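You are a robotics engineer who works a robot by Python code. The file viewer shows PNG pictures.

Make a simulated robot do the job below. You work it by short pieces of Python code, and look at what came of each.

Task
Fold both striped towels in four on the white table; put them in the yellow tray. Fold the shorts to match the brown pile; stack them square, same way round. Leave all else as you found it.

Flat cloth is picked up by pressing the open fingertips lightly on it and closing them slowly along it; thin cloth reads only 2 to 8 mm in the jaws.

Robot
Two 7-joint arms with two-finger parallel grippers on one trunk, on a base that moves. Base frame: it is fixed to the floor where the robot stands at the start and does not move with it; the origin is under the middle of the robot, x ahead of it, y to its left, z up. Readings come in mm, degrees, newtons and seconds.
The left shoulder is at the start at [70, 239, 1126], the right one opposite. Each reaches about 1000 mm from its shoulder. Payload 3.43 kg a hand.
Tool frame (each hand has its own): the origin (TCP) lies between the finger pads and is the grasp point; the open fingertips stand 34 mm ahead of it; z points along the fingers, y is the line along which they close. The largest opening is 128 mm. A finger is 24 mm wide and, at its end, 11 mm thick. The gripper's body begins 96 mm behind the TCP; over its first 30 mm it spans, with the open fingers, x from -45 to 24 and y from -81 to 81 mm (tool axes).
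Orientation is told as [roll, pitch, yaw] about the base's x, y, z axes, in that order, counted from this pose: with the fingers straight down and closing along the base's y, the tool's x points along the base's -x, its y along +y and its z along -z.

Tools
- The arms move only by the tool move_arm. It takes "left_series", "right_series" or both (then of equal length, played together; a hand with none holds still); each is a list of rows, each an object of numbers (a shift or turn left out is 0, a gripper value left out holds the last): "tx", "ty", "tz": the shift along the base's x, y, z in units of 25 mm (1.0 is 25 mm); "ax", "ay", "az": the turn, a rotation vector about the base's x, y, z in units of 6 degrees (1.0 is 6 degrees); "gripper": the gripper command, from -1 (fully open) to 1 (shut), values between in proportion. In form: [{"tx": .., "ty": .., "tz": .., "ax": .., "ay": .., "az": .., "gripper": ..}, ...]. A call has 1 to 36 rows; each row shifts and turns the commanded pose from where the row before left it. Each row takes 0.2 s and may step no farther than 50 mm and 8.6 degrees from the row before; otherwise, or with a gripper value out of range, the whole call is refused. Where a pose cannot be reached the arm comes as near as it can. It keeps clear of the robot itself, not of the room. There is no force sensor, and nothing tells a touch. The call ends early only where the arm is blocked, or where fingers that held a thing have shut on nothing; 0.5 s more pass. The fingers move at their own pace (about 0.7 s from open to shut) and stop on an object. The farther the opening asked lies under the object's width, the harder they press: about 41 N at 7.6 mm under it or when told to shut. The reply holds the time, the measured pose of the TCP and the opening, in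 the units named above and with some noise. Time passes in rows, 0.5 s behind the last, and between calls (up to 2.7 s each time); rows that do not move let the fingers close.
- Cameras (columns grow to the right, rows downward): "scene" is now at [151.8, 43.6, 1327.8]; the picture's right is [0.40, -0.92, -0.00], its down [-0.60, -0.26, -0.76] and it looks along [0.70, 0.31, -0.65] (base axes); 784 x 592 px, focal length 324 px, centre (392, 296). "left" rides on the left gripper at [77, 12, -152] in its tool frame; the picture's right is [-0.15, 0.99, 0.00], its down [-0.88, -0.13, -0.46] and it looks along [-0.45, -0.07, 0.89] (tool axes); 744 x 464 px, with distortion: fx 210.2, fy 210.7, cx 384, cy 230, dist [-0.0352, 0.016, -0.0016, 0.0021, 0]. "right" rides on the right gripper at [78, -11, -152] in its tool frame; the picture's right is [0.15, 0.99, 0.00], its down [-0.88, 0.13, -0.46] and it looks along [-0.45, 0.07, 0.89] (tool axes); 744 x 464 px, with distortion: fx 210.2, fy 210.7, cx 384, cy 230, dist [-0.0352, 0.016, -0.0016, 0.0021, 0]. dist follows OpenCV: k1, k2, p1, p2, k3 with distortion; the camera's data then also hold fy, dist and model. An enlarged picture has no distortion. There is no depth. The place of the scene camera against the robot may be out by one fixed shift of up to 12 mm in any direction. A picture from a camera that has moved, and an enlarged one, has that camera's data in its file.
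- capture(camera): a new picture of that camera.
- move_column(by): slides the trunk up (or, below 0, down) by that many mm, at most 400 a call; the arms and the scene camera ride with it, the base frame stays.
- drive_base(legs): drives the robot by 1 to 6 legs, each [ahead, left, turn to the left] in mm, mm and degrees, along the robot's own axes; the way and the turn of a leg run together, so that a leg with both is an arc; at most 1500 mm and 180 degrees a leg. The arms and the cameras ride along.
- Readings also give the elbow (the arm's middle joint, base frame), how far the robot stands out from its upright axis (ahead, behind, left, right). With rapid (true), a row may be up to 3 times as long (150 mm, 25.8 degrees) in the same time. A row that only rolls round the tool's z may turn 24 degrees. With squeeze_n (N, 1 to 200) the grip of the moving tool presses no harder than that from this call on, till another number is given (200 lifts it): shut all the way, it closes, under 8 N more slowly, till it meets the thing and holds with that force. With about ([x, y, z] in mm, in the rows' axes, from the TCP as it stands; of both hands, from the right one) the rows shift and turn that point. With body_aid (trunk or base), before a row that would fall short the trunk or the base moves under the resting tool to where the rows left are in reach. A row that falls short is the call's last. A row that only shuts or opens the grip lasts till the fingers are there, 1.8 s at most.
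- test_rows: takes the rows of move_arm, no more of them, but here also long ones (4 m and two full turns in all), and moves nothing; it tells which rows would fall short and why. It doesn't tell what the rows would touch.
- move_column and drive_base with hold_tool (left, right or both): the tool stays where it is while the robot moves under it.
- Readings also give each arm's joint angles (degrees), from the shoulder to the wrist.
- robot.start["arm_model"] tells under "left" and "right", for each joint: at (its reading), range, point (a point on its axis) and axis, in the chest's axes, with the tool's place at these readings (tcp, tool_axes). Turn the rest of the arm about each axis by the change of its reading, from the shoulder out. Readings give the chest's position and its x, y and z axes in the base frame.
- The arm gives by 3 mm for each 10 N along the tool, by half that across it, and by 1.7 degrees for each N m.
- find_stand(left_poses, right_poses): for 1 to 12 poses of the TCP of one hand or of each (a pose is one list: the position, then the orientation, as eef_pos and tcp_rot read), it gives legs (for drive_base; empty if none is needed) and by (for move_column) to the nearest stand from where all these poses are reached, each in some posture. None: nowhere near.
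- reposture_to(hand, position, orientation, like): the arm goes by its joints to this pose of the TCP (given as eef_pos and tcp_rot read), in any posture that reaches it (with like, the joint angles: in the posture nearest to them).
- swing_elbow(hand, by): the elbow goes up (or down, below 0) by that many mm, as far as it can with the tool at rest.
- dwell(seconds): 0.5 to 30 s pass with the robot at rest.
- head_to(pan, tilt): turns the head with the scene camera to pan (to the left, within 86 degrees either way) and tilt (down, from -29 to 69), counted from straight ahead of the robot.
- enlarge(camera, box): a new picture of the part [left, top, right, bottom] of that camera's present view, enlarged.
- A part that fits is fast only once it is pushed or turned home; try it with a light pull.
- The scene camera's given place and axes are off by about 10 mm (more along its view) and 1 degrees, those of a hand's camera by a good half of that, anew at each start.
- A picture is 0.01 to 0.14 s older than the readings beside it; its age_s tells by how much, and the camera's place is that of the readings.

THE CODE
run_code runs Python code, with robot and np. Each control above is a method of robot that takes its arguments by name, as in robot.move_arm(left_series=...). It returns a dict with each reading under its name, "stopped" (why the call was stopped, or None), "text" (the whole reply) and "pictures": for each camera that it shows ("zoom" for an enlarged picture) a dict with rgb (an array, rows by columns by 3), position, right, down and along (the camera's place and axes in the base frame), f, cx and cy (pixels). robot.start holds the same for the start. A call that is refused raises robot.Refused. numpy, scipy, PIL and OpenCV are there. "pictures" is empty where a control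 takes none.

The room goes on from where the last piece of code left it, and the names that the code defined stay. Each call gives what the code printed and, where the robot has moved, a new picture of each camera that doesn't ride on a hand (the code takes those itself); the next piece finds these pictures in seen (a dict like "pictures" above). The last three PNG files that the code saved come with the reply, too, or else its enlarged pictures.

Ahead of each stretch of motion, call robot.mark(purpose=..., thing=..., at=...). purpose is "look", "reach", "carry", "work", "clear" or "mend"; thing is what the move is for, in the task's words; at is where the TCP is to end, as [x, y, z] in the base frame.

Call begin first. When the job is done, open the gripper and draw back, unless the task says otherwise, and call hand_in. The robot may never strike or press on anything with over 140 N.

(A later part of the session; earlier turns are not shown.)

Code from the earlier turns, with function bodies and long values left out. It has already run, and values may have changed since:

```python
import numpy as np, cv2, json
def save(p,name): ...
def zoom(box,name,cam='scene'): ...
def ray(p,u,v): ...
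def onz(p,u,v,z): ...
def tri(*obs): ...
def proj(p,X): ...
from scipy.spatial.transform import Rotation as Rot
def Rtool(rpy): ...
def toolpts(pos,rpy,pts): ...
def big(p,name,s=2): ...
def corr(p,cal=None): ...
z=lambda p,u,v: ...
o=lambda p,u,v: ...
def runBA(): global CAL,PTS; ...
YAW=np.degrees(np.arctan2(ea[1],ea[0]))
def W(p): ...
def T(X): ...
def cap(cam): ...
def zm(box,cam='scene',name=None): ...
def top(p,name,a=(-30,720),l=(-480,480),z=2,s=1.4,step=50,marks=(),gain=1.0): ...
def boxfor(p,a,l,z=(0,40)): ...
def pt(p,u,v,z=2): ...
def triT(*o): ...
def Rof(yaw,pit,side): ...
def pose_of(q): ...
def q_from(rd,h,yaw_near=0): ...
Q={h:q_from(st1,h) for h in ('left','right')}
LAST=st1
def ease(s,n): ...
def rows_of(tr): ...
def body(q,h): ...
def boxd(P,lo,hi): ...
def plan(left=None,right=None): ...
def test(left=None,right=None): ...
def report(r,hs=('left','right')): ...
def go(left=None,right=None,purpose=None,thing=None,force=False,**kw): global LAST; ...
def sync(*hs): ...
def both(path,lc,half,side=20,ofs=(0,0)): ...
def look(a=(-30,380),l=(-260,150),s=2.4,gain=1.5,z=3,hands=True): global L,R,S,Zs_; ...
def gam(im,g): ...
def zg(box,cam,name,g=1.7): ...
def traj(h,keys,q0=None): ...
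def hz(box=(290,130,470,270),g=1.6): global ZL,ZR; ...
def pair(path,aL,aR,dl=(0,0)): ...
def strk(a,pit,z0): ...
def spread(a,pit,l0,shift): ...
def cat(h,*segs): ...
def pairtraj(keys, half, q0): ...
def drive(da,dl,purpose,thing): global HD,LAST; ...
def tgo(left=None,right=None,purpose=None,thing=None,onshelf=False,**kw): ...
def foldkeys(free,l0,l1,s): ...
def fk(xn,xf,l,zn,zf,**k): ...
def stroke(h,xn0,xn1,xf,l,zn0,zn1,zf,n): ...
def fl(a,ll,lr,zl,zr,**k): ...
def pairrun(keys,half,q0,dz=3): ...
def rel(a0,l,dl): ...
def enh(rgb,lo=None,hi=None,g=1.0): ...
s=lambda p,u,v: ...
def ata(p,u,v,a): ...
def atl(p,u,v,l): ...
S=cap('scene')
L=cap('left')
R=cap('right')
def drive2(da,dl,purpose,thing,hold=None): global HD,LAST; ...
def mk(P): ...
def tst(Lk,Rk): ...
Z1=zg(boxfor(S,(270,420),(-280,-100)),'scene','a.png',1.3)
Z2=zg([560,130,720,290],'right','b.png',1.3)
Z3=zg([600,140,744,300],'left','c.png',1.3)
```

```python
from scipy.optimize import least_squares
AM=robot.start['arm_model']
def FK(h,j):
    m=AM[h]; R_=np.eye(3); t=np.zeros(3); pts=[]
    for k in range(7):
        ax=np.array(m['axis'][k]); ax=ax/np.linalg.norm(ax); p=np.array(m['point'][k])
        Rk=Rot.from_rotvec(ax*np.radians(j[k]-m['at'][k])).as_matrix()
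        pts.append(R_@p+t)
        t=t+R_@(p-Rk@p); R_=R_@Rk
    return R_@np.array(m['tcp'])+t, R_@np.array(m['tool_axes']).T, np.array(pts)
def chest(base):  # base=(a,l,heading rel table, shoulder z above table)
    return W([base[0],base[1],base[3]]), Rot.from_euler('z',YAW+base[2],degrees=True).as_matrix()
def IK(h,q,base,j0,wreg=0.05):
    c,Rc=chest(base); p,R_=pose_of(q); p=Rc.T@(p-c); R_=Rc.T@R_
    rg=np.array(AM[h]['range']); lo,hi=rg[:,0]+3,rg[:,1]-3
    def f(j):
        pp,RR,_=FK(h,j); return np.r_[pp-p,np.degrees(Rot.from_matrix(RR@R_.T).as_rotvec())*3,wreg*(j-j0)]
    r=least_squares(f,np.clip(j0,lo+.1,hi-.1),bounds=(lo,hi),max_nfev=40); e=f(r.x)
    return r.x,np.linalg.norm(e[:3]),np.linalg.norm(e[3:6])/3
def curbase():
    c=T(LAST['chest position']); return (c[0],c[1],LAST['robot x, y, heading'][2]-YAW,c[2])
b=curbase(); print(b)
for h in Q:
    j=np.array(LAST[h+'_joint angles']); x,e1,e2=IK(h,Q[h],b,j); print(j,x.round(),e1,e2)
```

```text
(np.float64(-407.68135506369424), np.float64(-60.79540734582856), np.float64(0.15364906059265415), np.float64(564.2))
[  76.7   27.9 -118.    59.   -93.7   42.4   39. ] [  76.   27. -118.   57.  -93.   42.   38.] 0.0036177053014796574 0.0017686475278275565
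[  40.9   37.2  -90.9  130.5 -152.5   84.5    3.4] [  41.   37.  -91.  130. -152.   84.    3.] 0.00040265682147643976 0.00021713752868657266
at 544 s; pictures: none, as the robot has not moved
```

```python
def evalpath(h,qs,base,j0,n=4,show=True):
    j=np.array(j0,float); out=[]; q0=qs[0]
    for q in qs:
        for s_ in np.arange(1,n+1)/n:
            j,e1,e2=IK(h,np.array(q0)+(np.array(q)-np.array(q0))*s_,base,j,wreg=0.02)
        out.append((j.round().astype(int),round(e1,1),round(e2,1))); q0=q
    if show:
        for q,o in zip(qs,out): print('  ',h[0],np.round(q[:6]).astype(int),*o)
    return out
Lq=[Q['left'],[195,-15,3,59,10,0,60],[400,-245,5,0,25,0,60],[385,20,170,0,25,-15,0],[370,300,8,0,22,-35,0]]
Rq=[Q['right'],[-5,-165,10,-90,25,8,0],[-15,0,140,0,45,0,0],[-25,165,15,75,40,-10,0]]
for base in [(-407,-60,0,564),(-407,-60,-20,564),(-407,-60,-30,564),(-440,-60,-30,480)]:
    print(base)
    evalpath('left',Lq,base,LAST['left_joint angles']); evalpath('right',Rq,base,LAST['right_joint angles'])
```

```text
(-407, -60, 0, 564)
   l [361 238   2 180  15   0] [  76   27 -118   58  -93   42   38] 0.0 0.0
   l [195 -15   3  59  10   0] [  85    8 -134   87 -107   44  -29] 0.0 0.0
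   l [ 400 -245    5    0   25    0] [  61  -20  -90   22 -133   44 -123] 31.0 9.2
   l [385  20 170   0  25 -15] [  70   25  -80   77 -119   60 -125] 0.0 0.0
   l [370 300   8   0  22 -35] [  51   42  -68   58  -90   40 -169] 17.7 14.5
   r [ -40 -156   16  -90   12    8] [  41   37  -91  130 -152   84    3] 0.0 0.0
   r [  -5 -165   10  -90   25    8] [  69   26 -130  128 -161   75   36] 3.0 3.7
   r [-15   0 140   0  45   0] [  85  -20 -134  128 -138  104  -20] 0.0 0.0
   r [-25 165  15  75  40 -10] [  46  -20 -112   85 -161  105 -143] 9.7 4.6
(-407, -60, -20, 564)
   l [361 238   2 180  15   0] [  77   57 -122   78 -105   37   55] 0.0 0.0
   l [195 -15   3  59  10   0] [  89   30 -142  103 -122   43   -8] 0.0 0.0
   l [ 400 -245    5    0   25    0] [  77   -1 -135   40  -93   42 -101] 0.0 0.0
   l [385  20 170   0  25 -15] [ 105   44 -142   97 -116   28  -88] 0.0 0.0
   l [370 300   8   0  22 -35] [  16   62  -32   70  -90   40 -169] 13.6 12.7
   r [ -40 -156   16  -90   12    8] [  47   20  -94  119 -145   83  -11] 0.0 0.0
   r [  -5 -165   10  -90   25    8] [  46   22  -99  119 -161   78   -7] 0.0 0.0
   r [-15   0 140   0  45   0] [  71  -20 -123  120 -154  106  -53] 0.0 0.0
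   r [-25 165  15  75  40 -10] [  43  -20 -110   90 -161   88 -161] 38.1 20.8
(-407, -60, -30, 564)
   l [361 238   2 180  15   0] [  75   71 -121   84 -109   35   59] 0.0 0.0
   l [195 -15   3  59  10   0] [  87   45 -140  110 -129   47   -4] 0.0 0.0
   l [ 400 -245    5    0   25    0] [  82   12 -140   57 -101   39  -84] 0.0 0.0
   l [385  20 170   0  25 -15] [ 109   61 -144  104 -122   32  -87] 0.0 0.0
   l [370 300   8   0  22 -35] [ -14   63   -2   75  -90   40 -169] 13.8 13.4
   r [ -40 -156   16  -90   12    8] [  48   12  -96  113 -142   82  -18] 0.0 0.0
   r [  -5 -165   10  -90   25    8] [  46   14  -98  113 -158   76  -16] 0.0 0.0
   r [-15   0 140   0  45   0] [  62  -20 -118  117 -161  104  -70] 2.4 1.8
   r [-25 165  15  75  40 -10] [  39  -20 -110   92 -161   80 -169] 49.3 27.1
(-440, -60, -30, 480)
   l [361 238   2 180  15   0] [  84   75 -119   86 -103   45   50] 0.0 0.0
   l [195 -15   3  59  10   0] [  93   52 -131  113 -118   56  -19] 0.0 0.0
   l [ 400 -245    5    0   25    0] [  86   18 -129   60 -102   49  -93] 0.0 0.0
   l [385  20 170   0  25 -15] [ 112   65 -132  101 -106   43 -106] 0.0 0.0
   l [370 300   8   0  22 -35] [ -11   64    9   75  -90   52 -169] 11.8 11.0
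   r [ -40 -156   16  -90   12    8] [  55    9  -89  116 -133   89  -17] 0.0 0.0
   r [  -5 -165   10  -90   25    8] [  53   12  -92  118 -148   83  -16] 0.0 0.0
   r [-15   0 140   0  45   0] [  65  -20 -105  119 -158  110  -79] 0.0 0.0
   r [-25 165  15  75  40 -10] [  45  -20 -105   99 -161   83 -169] 54.7 26.9
at 544 s; pictures: none, as the robot has not moved
```

```python
for hd,a0,l0,zs,dl in [(-20,-407,-60,564,200),(-15,-420,-90,500,220),(-10,-420,-120,480,230)]:
    b0=(a0,l0,hd,zs); b1=(a0,l0+dl,hd,zs); print(b0)
    o=evalpath('left',[Q['left'],[195,-15,3,59,10,0,60],[400,-245,5,0,25,0,60],[385,-80,160,0,25,-5,0]],b0,LAST['left_joint angles'])
    evalpath('left',[[385,-80+dl,160,0,25,-5,0],[370,300,8,0,22,-25,0]],b1,o[-1][0])
    o=evalpath('right',[Q['right'],[-5,-165,10,-90,18,8,0],[-15,-105,115,-10,40,0,0]],b0,LAST['right_joint angles'])
    evalpath('right',[[-15,-105+dl,115,-10,40,0,0],[-25,165,15,70,25,0,0]],b1,o[-1][0])
```

```text
(-407, -60, -20, 564)
   l [361 238   2 180  15   0] [  77   57 -122   78 -105   37   55] 0.0 0.0
   l [195 -15   3  59  10   0] [  89   30 -142  103 -122   43   -8] 0.0 0.0
   l [ 400 -245    5    0   25    0] [  77   -1 -135   40  -93   42 -101] 0.0 0.0
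   l [385 -80 160   0  25  -5] [ 103   26 -141   89 -110   39  -82] 0.0 0.0
   l [385 120 160   0  25  -5] [ 103   26 -141   89 -110   39  -82] 0.0 0.0
   l [370 300   8   0  22 -25] [  77   53 -127   79  -89    9 -132] 0.0 0.0
   r [ -40 -156   16  -90   12    8] [  47   20  -94  119 -145   83  -11] 0.0 0.0
   r [  -5 -165   10  -90   18    8] [  47   21  -94  116 -151   79  -12] 0.0 0.0
   r [ -15 -105  115  -10   40    0] [  70   -3 -124  129 -160  101  -48] 0.0 0.0
   r [-15  95 115 -10  40   0] [  70   -3 -124  129 -160  101  -48] 0.0 0.0
   r [-25 165  15  70  25   0] [  77  -20 -136  109 -141   73 -118] 0.0 0.0
(-420, -90, -15, 500)
   l [361 238   2 180  15   0] [  84   55 -121   77  -98   43   45] 0.0 0.0
   l [195 -15   3  59  10   0] [  94   32 -136  106 -114   48  -21] 0.0 0.0
   l [ 400 -245    5    0   25    0] [  82   -1 -130   45  -95   47 -105] 0.0 0.0
   l [385 -80 160   0  25  -5] [ 105   27 -133   87 -101   44  -96] 0.0 0.0
   l [385 140 160   0  25  -5] [ 105   26 -133   87 -101   44  -96] 0.0 0.0
   l [370 300   8   0  22 -25] [  82   51 -122   80  -82   18 -141] 0.0 0.0
   r [ -40 -156   16  -90   12    8] [  50   19  -89  125 -140   92   -4] 0.0 0.0
   r [  -5 -165   10  -90   18    8] [  50   20  -90  123 -146   88   -6] 0.0 0.0
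   r [ -15 -105  115  -10   40    0] [  75   -4 -116  133 -150  107  -45] 0.0 0.0
   r [-15 115 115 -10  40   0] [  75   -4 -116  133 -150  107  -45] 0.0 0.0
   r [-25 165  15  70  25   0] [  88  -19 -132  116 -133   72 -112] 0.0 0.0
(-420, -120, -10, 480)
   l [361 238   2 180  15   0] [  85   50 -119   73  -94   45   38] 0.0 0.0
   l [195 -15   3  59  10   0] [  94   31 -133  105 -111   50  -27] 0.0 0.0
   l [ 400 -245    5    0   25    0] [  83   -3 -127   46  -95   48 -108] 0.0 0.0
   l [385 -80 160   0  25  -5] [ 104   24 -129   85  -98   46 -103] 0.0 0.0
   l [385 150 160   0  25  -5] [ 105   24 -129   85  -98   46 -103] 0.0 0.0
   l [370 300   8   0  22 -25] [  81   47 -117   77  -78   24 -147] 0.0 0.0
   r [ -40 -156   16  -90   12    8] [  50   18  -88  128 -140   97    2] 0.0 0.0
   r [  -5 -165   10  -90   18    8] [  51   20  -89  126 -146   93    0] 0.0 0.0
   r [ -15 -105  115  -10   40    0] [  77   -6 -113  134 -145  111  -41] 0.0 0.0
   r [-15 125 115 -10  40   0] [  77   -6 -113  134 -145  111  -41] 0.0 0.0
   r [-25 165  15  70  25   0] [  88  -17 -129  118 -131   76 -110] 0.0 0.0
at 544 s; pictures: none, as the robot has not moved
```

```python
Lk=[(3,dict(d=[-4,-2,22])),(12,dict(p=[270,110,75])),(22,dict(p=[190,-18,48],yaw=59,pit=5,side=0,w=66))]
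r=tgo(Lk,None,'reach','pleat in the shorts',onshelf=712,main='left')
look(a=(-80,480),l=(-380,380),s=1.6)
ZL=zg([234,130,534,330],'left','a.png',1.5)
```

```text
left rows 22 max step 23 mm 6.0 deg; shelf gap 6; lowest -0.9
hand gap 101
t 548.7
left cmd [190. -18.  48.  59.   5.   0.  66.] 
   err [ 0.2 -1.3 -0.1 -0.   0.1 -0. ] w 66.1 j [86.9, 11.4, -126.4, 89.0, -99.7, 52.1, -37.5] elbow [ 81. 239. 524.]
at 549 s; pictures: scene, z1.png, h.png, a.png
```

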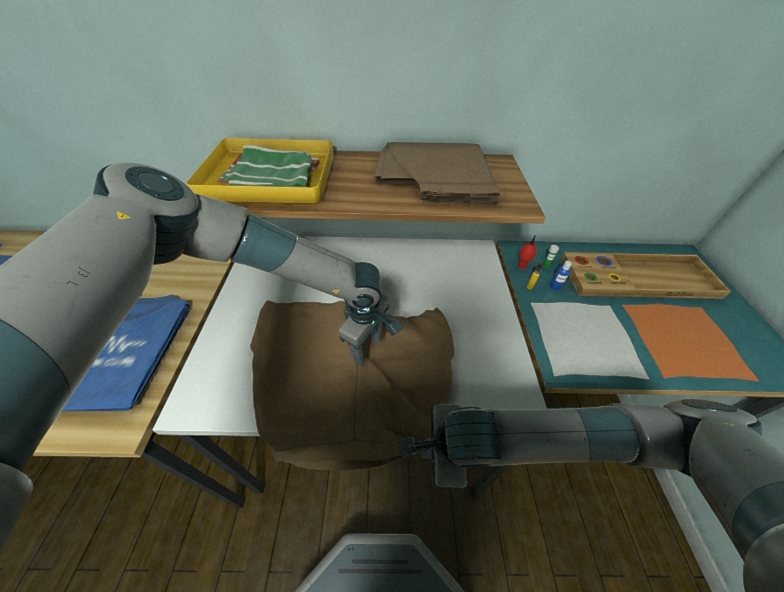

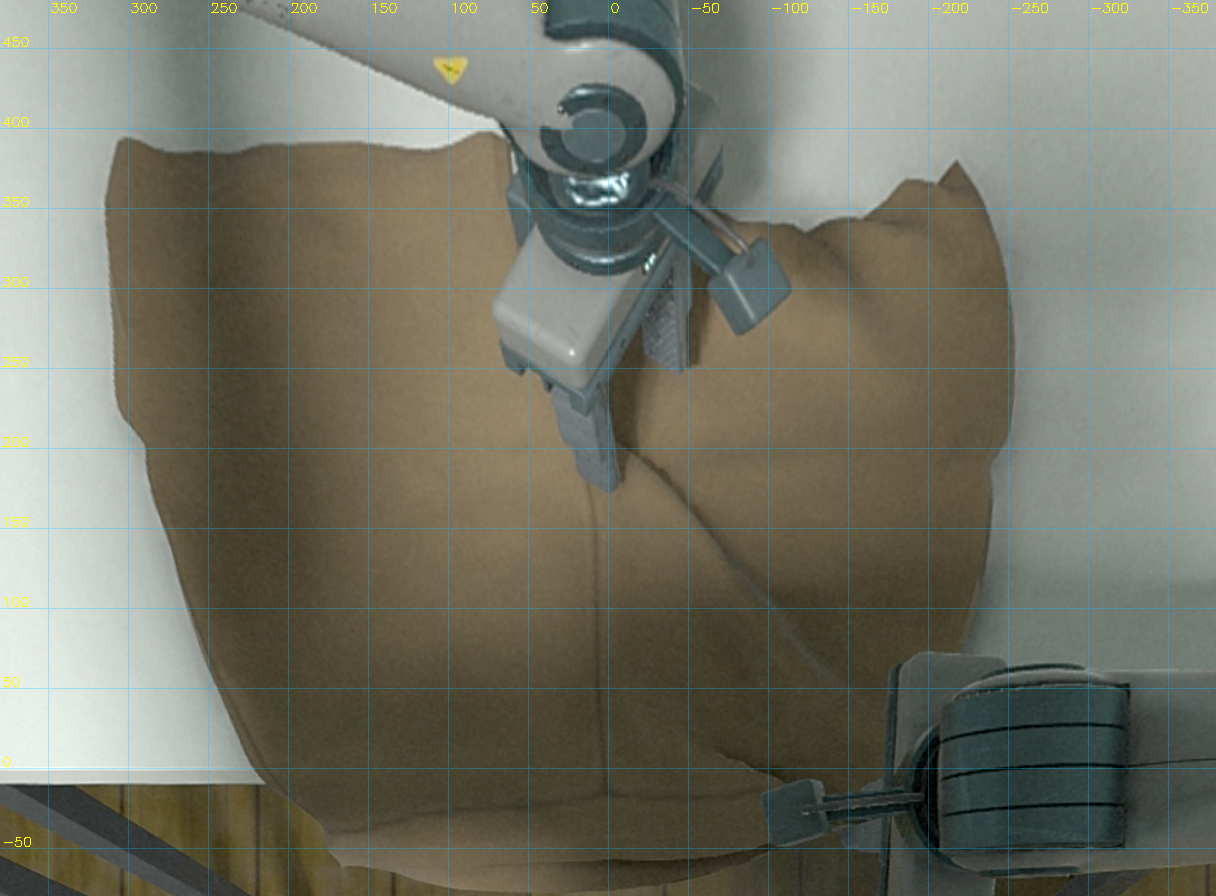

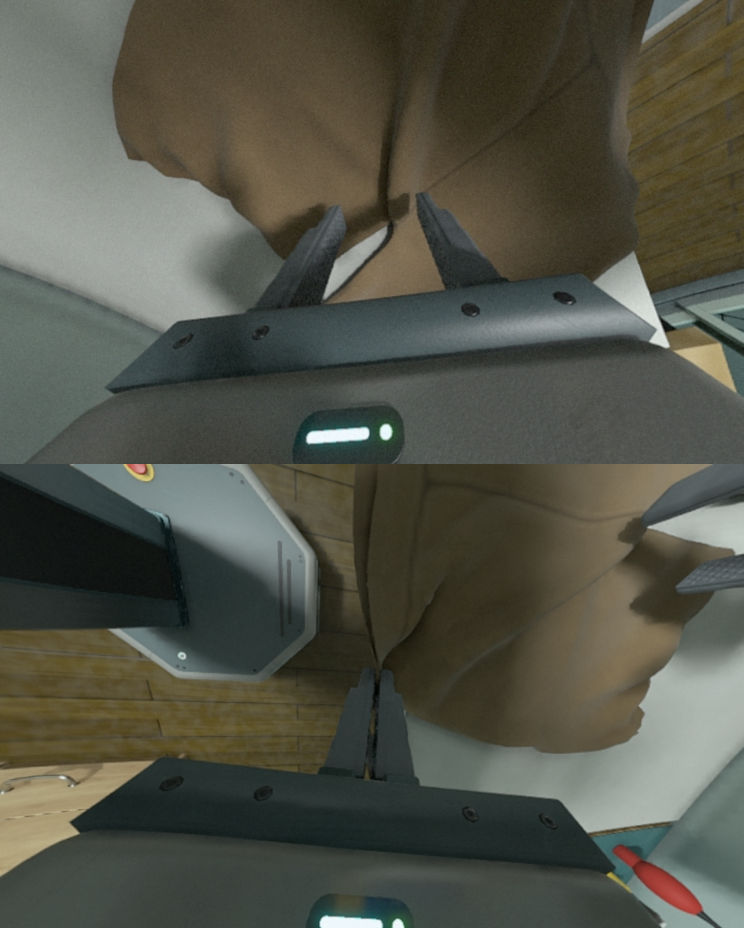

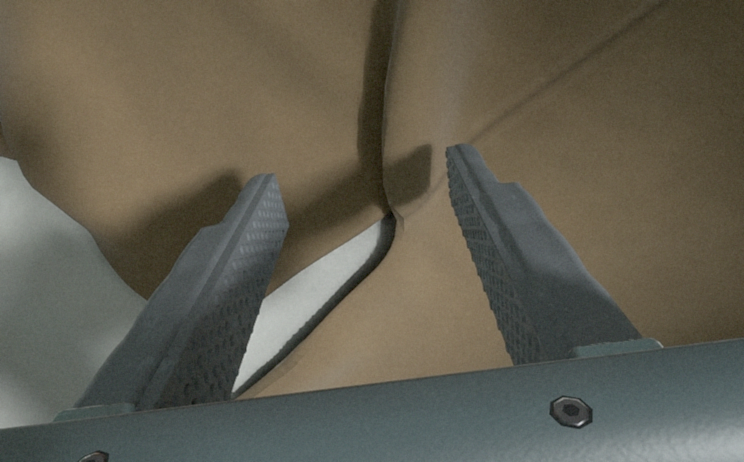

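```python
ZR=zg([540,0,744,130],'right','b.png',1.6)
ZL2=zg([290,60,490,290],'left','c.png',1.7)
top(L,'d.png',a=(0,420),l=(-280,140),s=2.2,gain=1.6,z=3)
print(triT((ZL,396,216),(R,652,49)))
for z in (3,15,25): print(z,pt(ZL,396,216,z),pt(ZL,385,100,z),pt(ZL,400,0,z))
```

```text
(array([199.3,  15. ,  17.4]), [2.9, 2.9])
3 [204.7  17.7   3. ] [171.1 -32.6   3. ] [140.1 -60.7   3. ]
15 [200.4  12.8  15. ] [168.7 -34.7  15. ] [139.4 -61.3  15. ]
25 [196.9   8.7  25. ] [166.7 -36.5  25. ] [138.9 -61.8  25. ]
at 549 s; pictures: b.png, c.png, d.png
```

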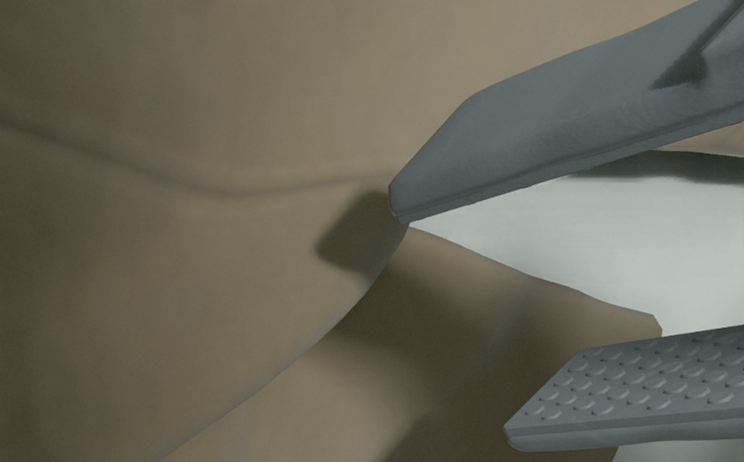

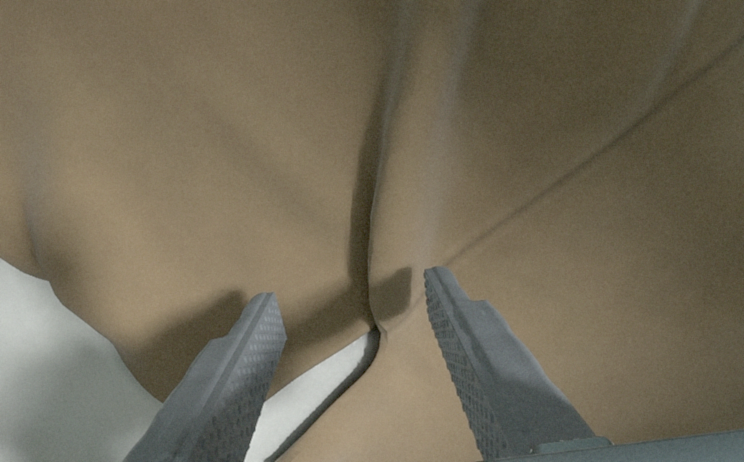

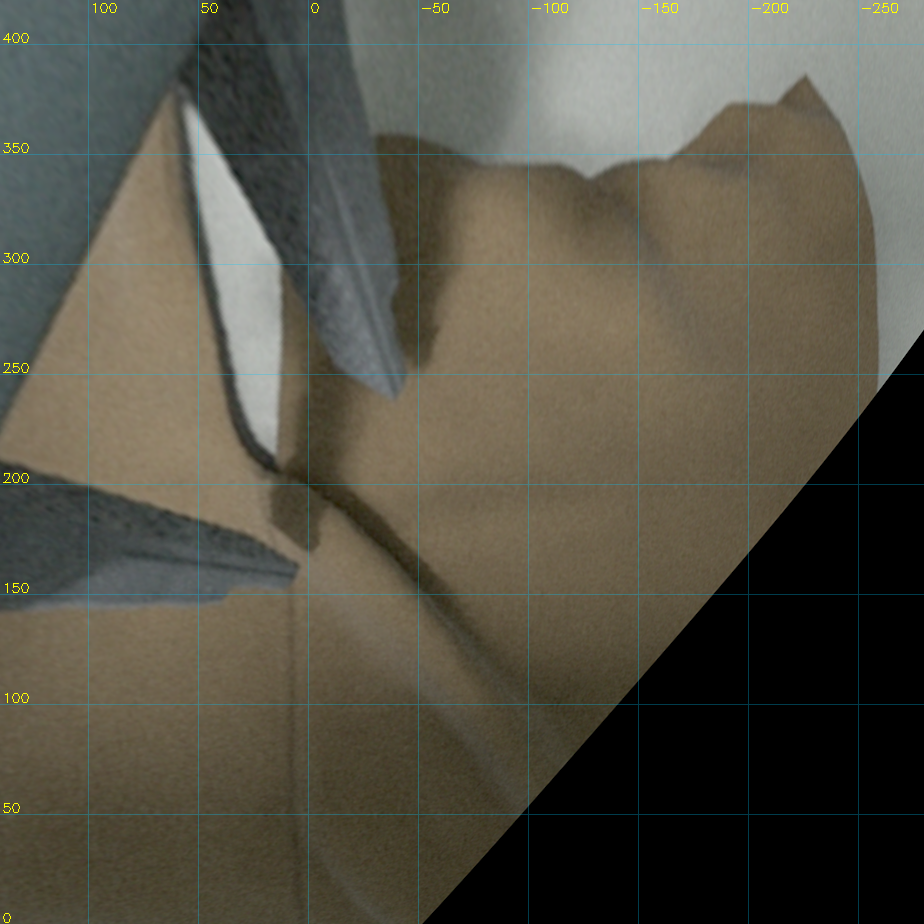

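```python
d=np.array([0.857,-0.515]); n0=np.array([153,9.])
def sp(w,z,**k): c=n0+d*w/2; return dict(p=[c[0],c[1],z],w=w,**k)
Lk=cat('left',[(4,sp(53,12,pit=0,side=0)),(8,sp(53,1.0))],[(1,{}),(14,sp(112,1.0))])
Rk=cat('right',[(9,{})],[(13,dict(p=[-8,-164,13],pit=15))])
r=tgo(Lk,Rk,'work','pleat in the shorts',onshelf=712,main='left')
look(a=(-80,480),l=(-380,380),s=1.6)
```

```text
left rows 22 max step 14 mm 1.8 deg; shelf gap 126; lowest 1.0
right rows 22 max step 3 mm 0.2 deg; shelf gap 370; lowest 8.5
hand gap 96
t 554.3
left cmd [201.  -19.8   1.   59.    0.    0.  112. ] 
   err [-0.4 -0.7  1.5 -0.  -0.2  0.1] w 111.3 j [80.5, 9.2, -124.2, 76.1, -91.5, 53.2, -50.8] elbow [ 75. 222. 478.]
right cmd [  -8.  -164.    13.   -90.2   15.     8.1    0. ] 
   err [ 0.8 -0.5 -0.5  0.1 -0.4  0.1] w 3.1 j [41.9, 38.2, -90.1, 127.4, -153.0, 81.1, 1.0] elbow [-103. -539.  300.]
at 554 s; pictures: scene, z0.png, z1.png, h.png
```

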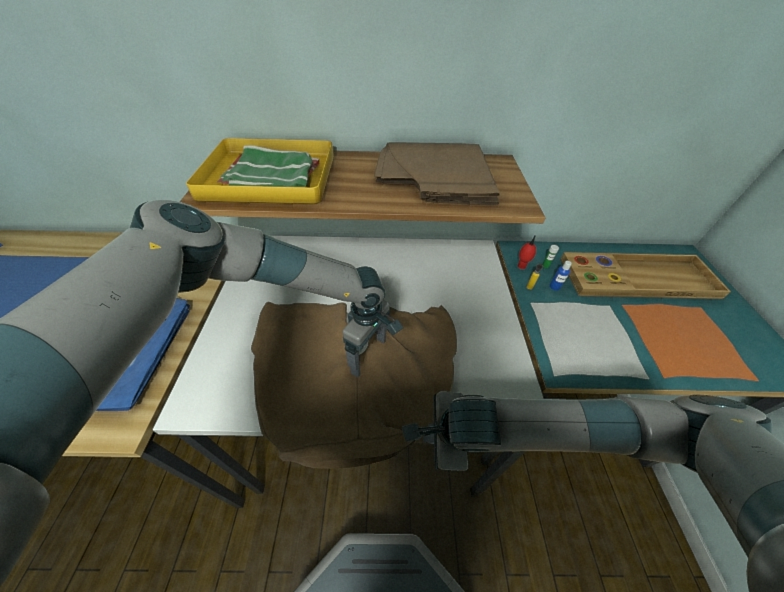

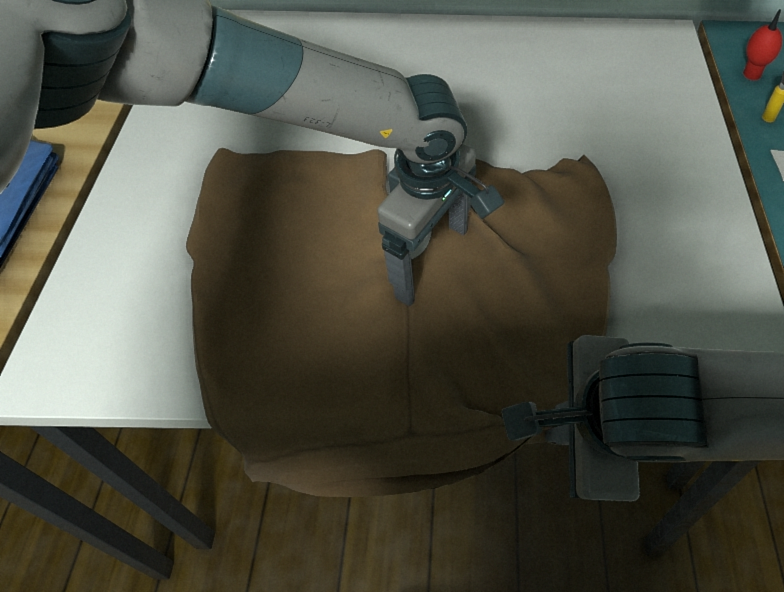

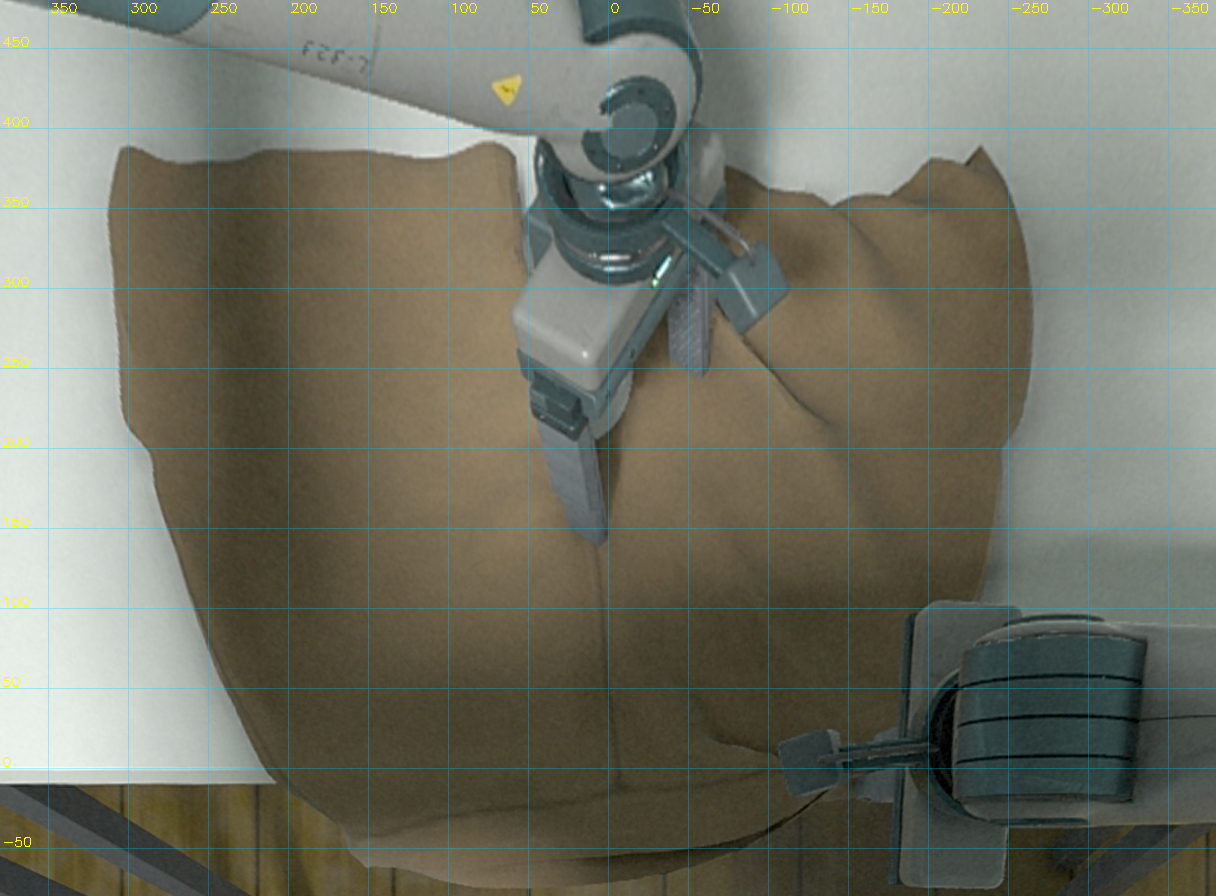

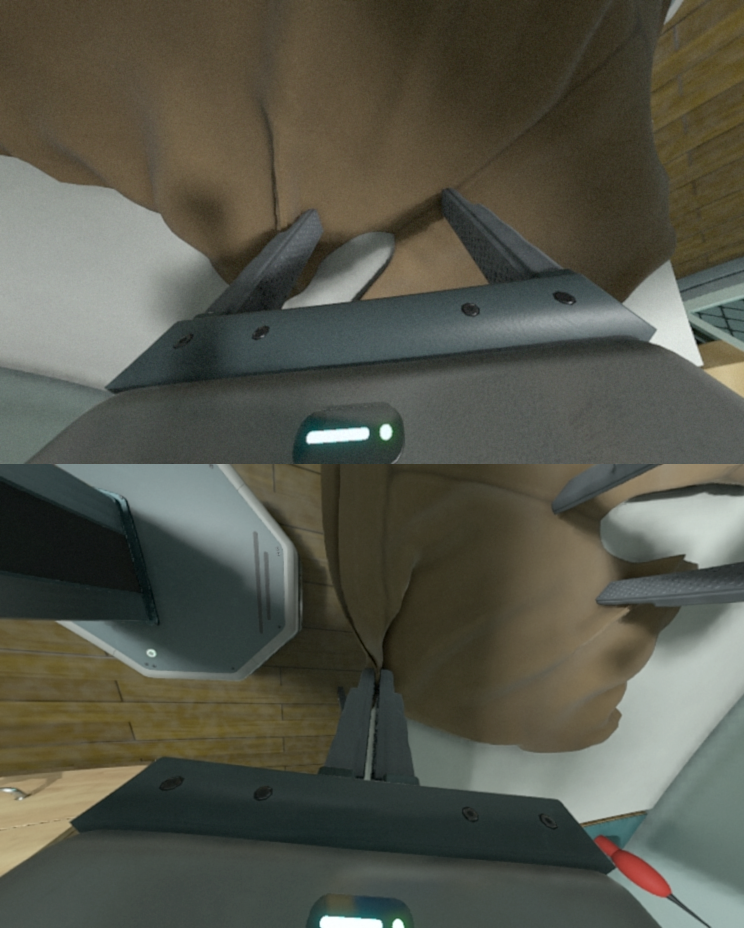

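```python
Lk=[(3,dict(d=[2,0,24])),(16,dict(p=[338,48,68],yaw=20,pit=23.5,side=8.5,w=72))]
r=tgo(Lk,None,'reach','hem corner of the shorts',onshelf=712,main='left')
robot.mark(purpose='reach',thing='hem corner of the shorts',at=[round(float(x),1) for x in pose_of([331,-213,68,0,25,0,72])[0]])
r=robot.drive_base(legs=[[0.,0.,-20.]],hold_tool='right'); LAST=r; HD=r['robot x, y, heading'][2]; sync()
print(r['stopped'],curbase(),{h:Q[h].round(1) for h in Q},r['right_width'],r['left_joint angles'],r['right_joint angles'])
look(a=(-80,480),l=(-380,380),s=1.6)
```

```text
left rows 16 max step 20 mm 3.2 deg; shelf gap 68; lowest 1.0
hand gap 93
t 558.1
left cmd [338.   48.   68.   20.   23.5   8.5  72. ] 
   err [ 0.1 -1.1  0.2 -0.  -0.3  0. ] w 71.8 j [85.3, 11.8, -124.9, 76.1, -116.1, 55.6, -77.9] elbow [ 80. 241. 512.]
None (np.float64(-406.6189073143204), np.float64(-62.4660972571677), np.float64(-19.846350939407344), np.float64(565.2)) {'left': array([ 330.4, -214.1,   68.2,    0.2,   24.8,    0.2,   72. ]), 'right': array([  -7.1, -163.3,   12.8,  -90.4,   14.8,    8.2,    0. ])} 3.1 [85.3, 11.8, -124.9, 76.1, -116.3, 55.5, -77.7] [47.7, 20.1, -93.5, 116.0, -146.4, 80.5, -12.0]
at 562 s; pictures: scene, z0.png, z1.png, h.png
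```

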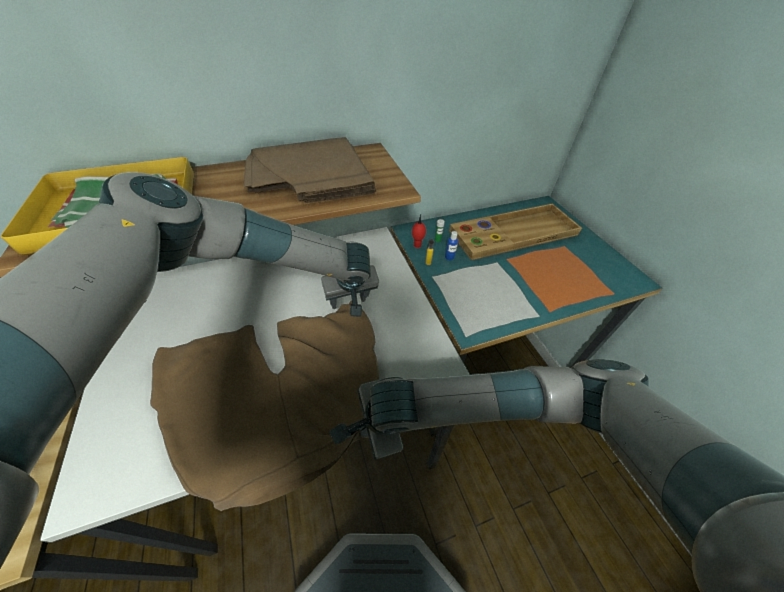

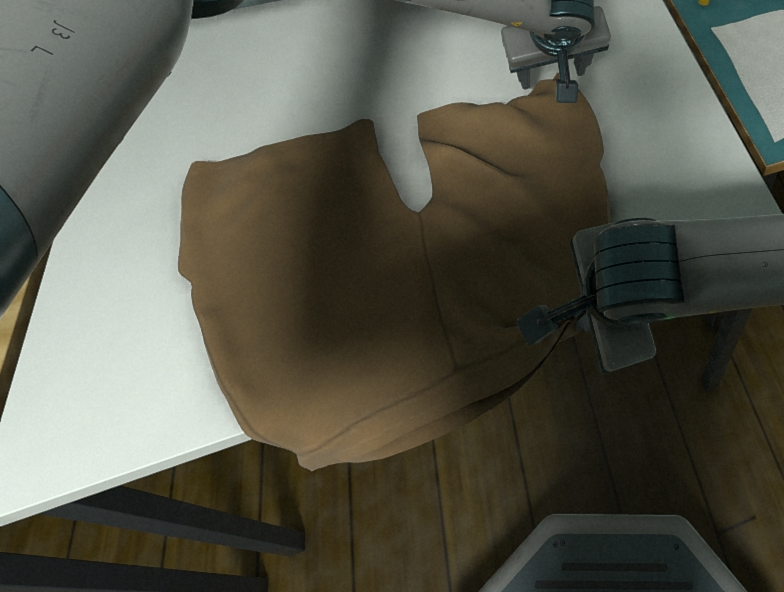

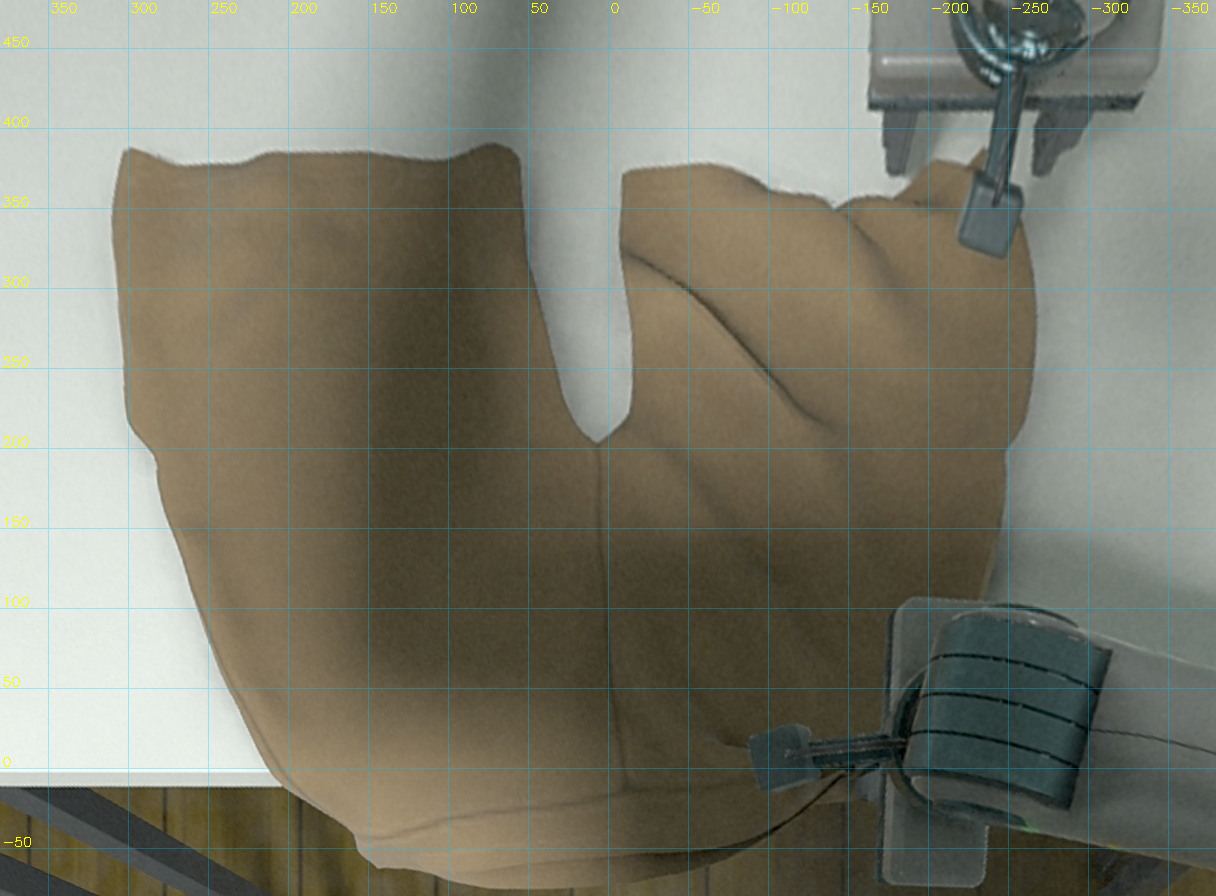

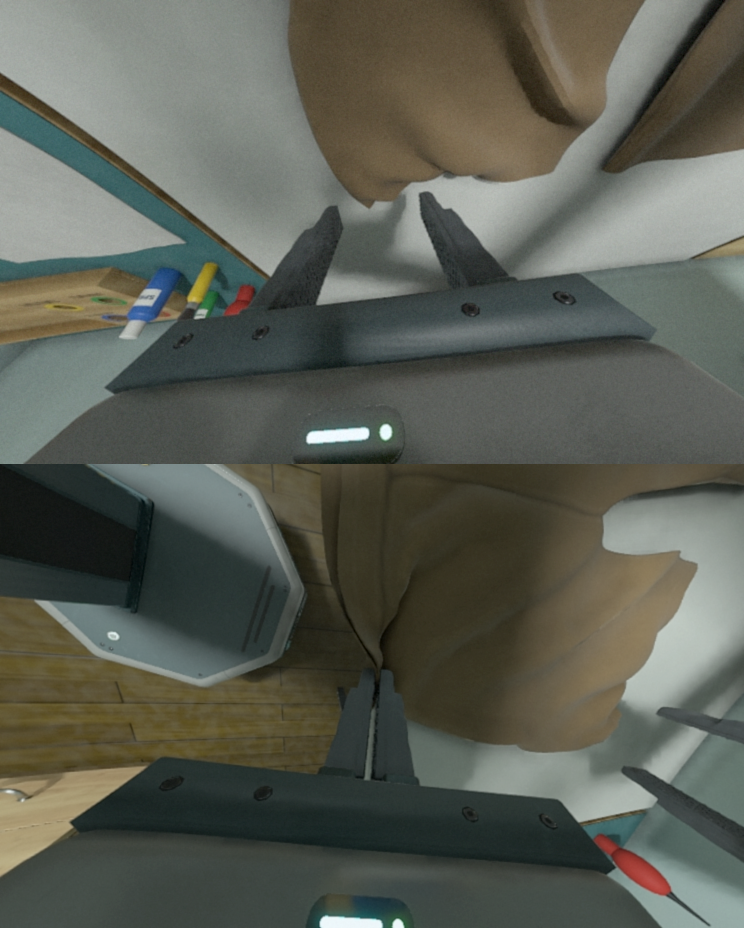

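```python
ZL=zg([280,90,500,230],'left','a.png',1.5)
ZR=zg([520,200,680,300],'right','b.png',1.5)
Z1=zg(boxfor(S,(250,420),(-290,-100)),'scene','c.png',1.4)
print(T(L['position']))
```

```text
[ 191.84484483 -201.35663817  201.19609165]
at 562 s; pictures: a.png, b.png, c.png
```

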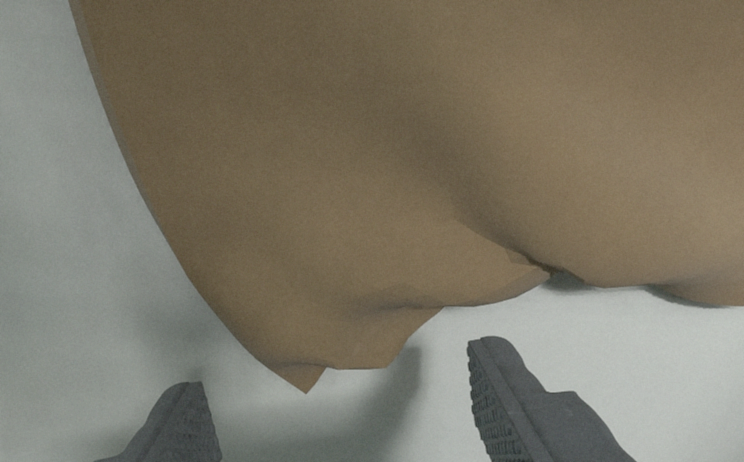

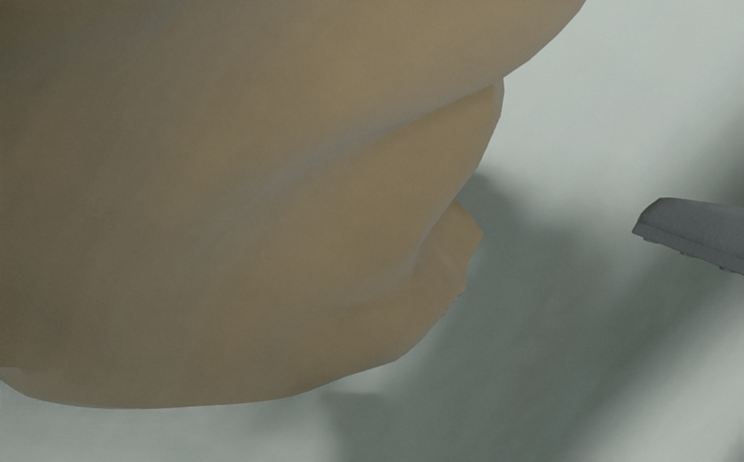

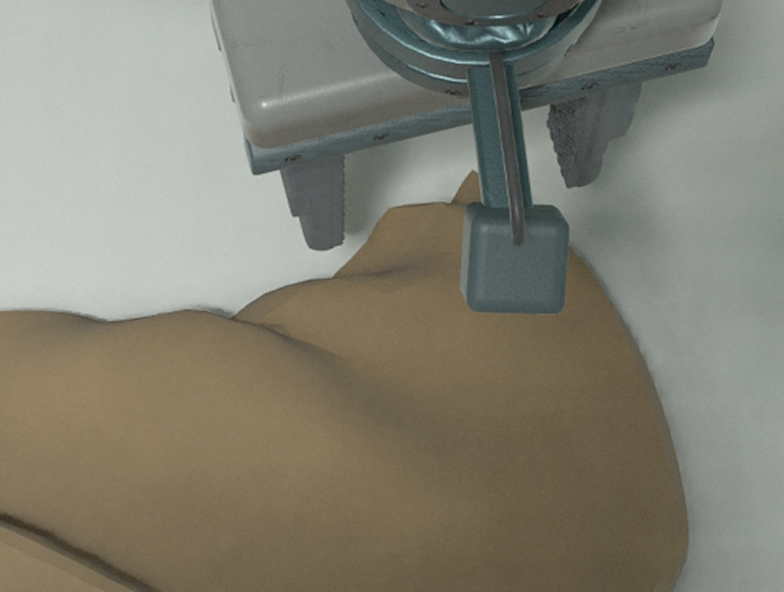

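```python
print('corner',triT((ZL,306,393),(Z1,472,170)))
print('ridge',triT((ZL,387,368),(Z1,388,209)),triT((ZL,387,368),(ZR,484,235)))
print('side1',triT((ZL,254,357),(ZR,398,359)))
print('side2',triT((ZL,188,277),(ZR,290,398)),triT((ZL,188,277),(ZR,398,359)))
for uv in [(306,393),(254,357),(188,277),(135,180),(95,85)]: print(uv,[pt(ZL,*uv,z) for z in (3,12,22)])
for uv in [(464,292),(398,359),(290,398),(130,408)]: print(uv,[pt(ZR,*uv,z) for z in (3,12,22)])
```

```text
corner (array([ 378.5, -232.4,   14.7]), [1.1, 1.1])
ridge (array([ 353.9, -199.5,   33.6]), [0.3, 0.3]) (array([ 366.9, -198.4,   20.1]), [0.9, 0.9])
side1 (array([ 350.3, -242.7,   22.6]), [1.8, 1.8])
side2 (array([ 317.2, -257.1,   17.8]), [0.4, 0.4]) (array([ 301.6, -237.7,   43.5]), [12.0, 12.0])
(306, 393) [array([ 390.2, -233.2,    3. ]), array([ 381.2, -231.7,   12. ]), array([ 371.2, -230.1,   22. ])]
(254, 357) [array([ 366.9, -249.1,    3. ]), array([ 358.9, -246.9,   12. ]), array([ 350.1, -244.5,   22. ])]
(188, 277) [array([ 327.1, -262. ,    3. ]), array([ 321. , -259.3,   12. ]), array([ 314.2, -256.2,   22. ])]
(135, 180) [array([ 291. , -266.5,    3. ]), array([ 286.5, -263.5,   12. ]), array([ 281.5, -260.2,   22. ])]
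(95, 85) [array([ 263.7, -266.8,    3. ]), array([ 260.4, -263.8,   12. ]), array([ 256.8, -260.5,   22. ])]
(464, 292) [array([ 415.7, -229.1,    3. ]), array([ 393.4, -223.5,   12. ]), array([ 368.6, -217.3,   22. ])]
(398, 359) [array([ 398. , -255.9,    3. ]), array([ 376.5, -249.1,   12. ]), array([ 352.6, -241.4,   22. ])]
(290, 398) [array([ 348.8, -269.1,    3. ]), array([ 329.6, -261.6,   12. ]), array([ 308.3, -253.3,   22. ])]
(130, 408) [array([ 271.1, -267.6,    3. ]), array([ 255.6, -260.2,   12. ]), array([ 238.4, -252. ,   22. ])]
at 562 s; pictures: none, as the robot has not moved
```

```python
nn=np.array([-0.375,0.927]); pin=np.array([346,-211.])
def gp(w,z,**k): c=pin-nn*w/2; return dict(p=[c[0],c[1],z],w=w,**k)
Lk=[(6,gp(54,30,yaw=22,pit=18.5,side=7.5)),(13,gp(54,5.5))]
r=tgo(Lk,None,'reach','hem corner of the shorts',onshelf=712,main='left')
ZL=zg([280,110,500,250],'left','a.png',1.5)
ZR=zg([520,200,680,300],'right','b.png',1.5)
```

```text
left rows 13 max step 11 mm 5.1 deg; shelf gap 60; lowest 1.4
hand gap 107
t 564.8
left cmd [ 356.1 -236.     5.5   22.    18.5    7.5   54. ] 
   err [ 0.9 -0.5  1.3 -0.1  0.1  0.2] w 53.5 j [74.1, -0.1, -119.4, 42.5, -102.7, 59.2, -82.3] elbow [109. -25. 434.]
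at 565 s; pictures: scene, a.png, b.png
```

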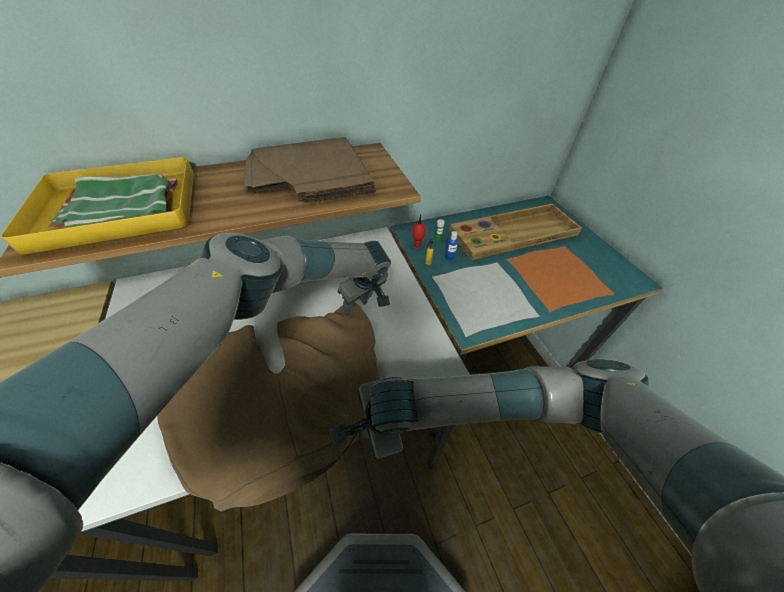

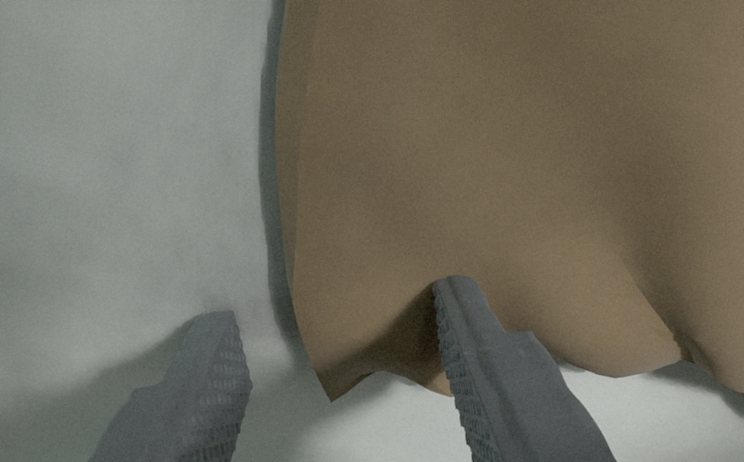

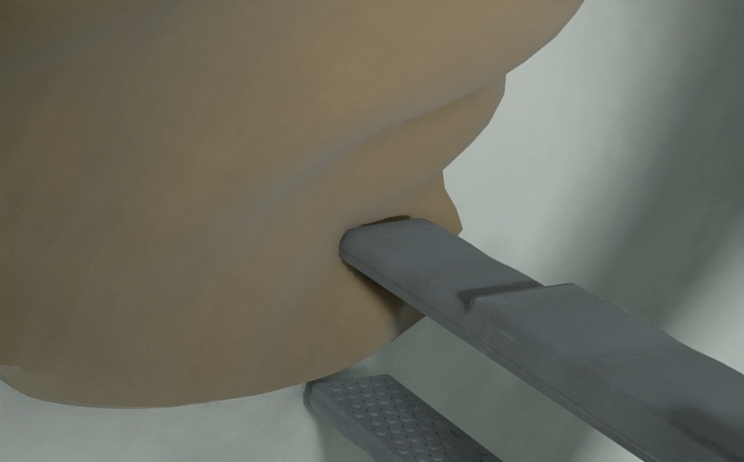

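```python
ks=[]
ws=[46,40,35,30,26,22,18,14]
for i,w in enumerate(ws): ks.append((i+1,gp(w,5.5 if i<3 else 6.0)))
k=gp(6,6.5); k['w']=0; ks.append((len(ws)+1,k)); ks.append((len(ws)+3,{}))
r=tgo(ks,None,'reach','hem corner of the shorts',onshelf=712,main='left')
ZL=zg([280,110,500,250],'left','a.png',1.5)
ZR=zg([520,200,680,300],'right','b.png',1.5)
```

```text
left rows 11 max step 4 mm 0.0 deg; shelf gap 67; lowest 1.4
hand gap 126
t 567.1
left cmd [ 347.1 -213.8    6.5   22.    18.5    7.5    0. ] 
   err [ 0.7 -1.5  0.6  0.1 -0.1 -0. ] w 3.5 j [75.9, 4.0, -120.5, 51.2, -104.8, 59.0, -77.0] elbow [123.   4. 444.]
at 567 s; pictures: scene, a.png, b.png
```

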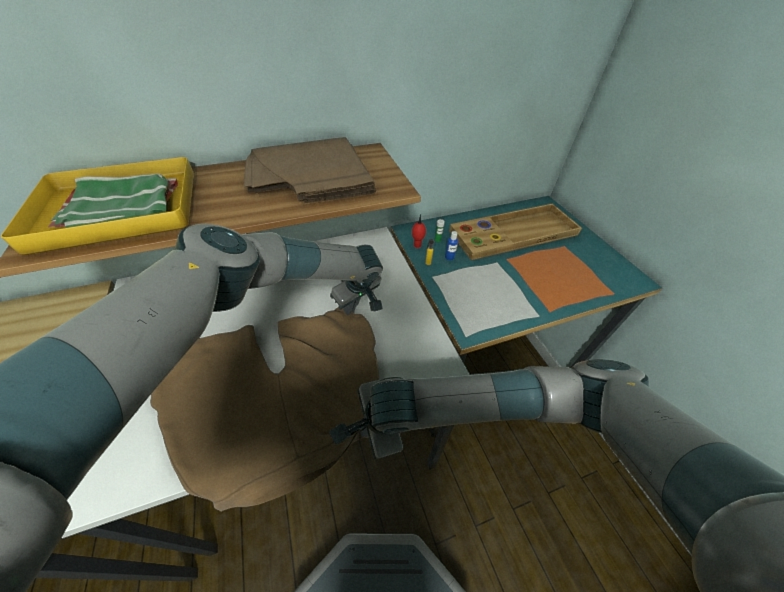

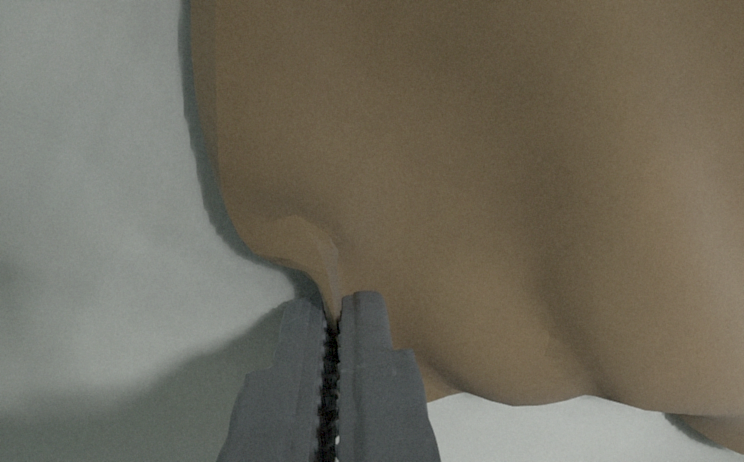

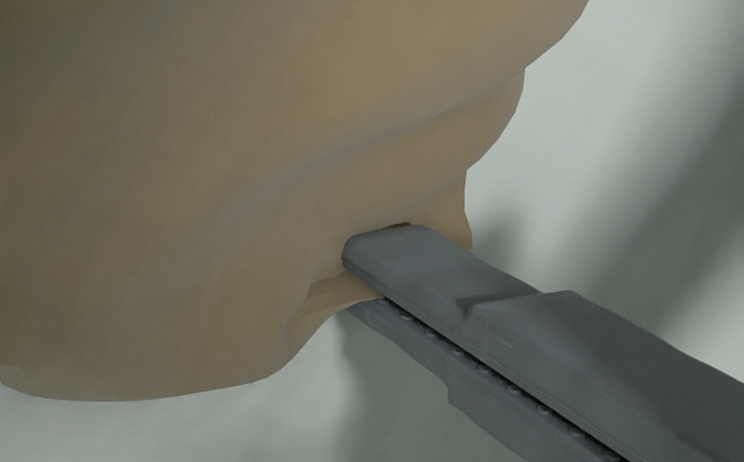

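```python
Lk=[(2,dict(d=[4,-2,7])),(14,dict(p=[401,-240,16],yaw=4,pit=23,side=2))]
Rk=[(14,dict(p=[-4,-165,13]))]
r=tgo(Lk,Rk,'work','right leg of the shorts',onshelf=712,main='left')
look(a=(-80,480),l=(-380,380),s=1.6)
```

```text
left rows 14 max step 6 mm 1.5 deg; shelf gap 38; lowest 2.4
right rows 14 max step 0 mm 0.0 deg; shelf gap 366; lowest 8.3
hand gap 126
t 570.6
left cmd [ 401. -240.   16.    4.   23.    2.    0.] 
   err [-1.  -0.   0.1  0.1 -0.6  0.1] w 3.5 j [74.3, 1.4, -119.1, 39.7, -103.2, 51.7, -102.4] elbow [113. -14. 434.]
right cmd [  -4.  -165.    13.   -90.4   14.8    8.2    0. ] 
   err [ 1.2 -0.4  1.7  0.1  0.4  0. ] w 3.1 j [47.9, 20.3, -93.3, 115.9, -146.3, 80.2, -12.3] elbow [-179. -524.  288.]
at 571 s; pictures: scene, z0.png, z1.png, h.png
```

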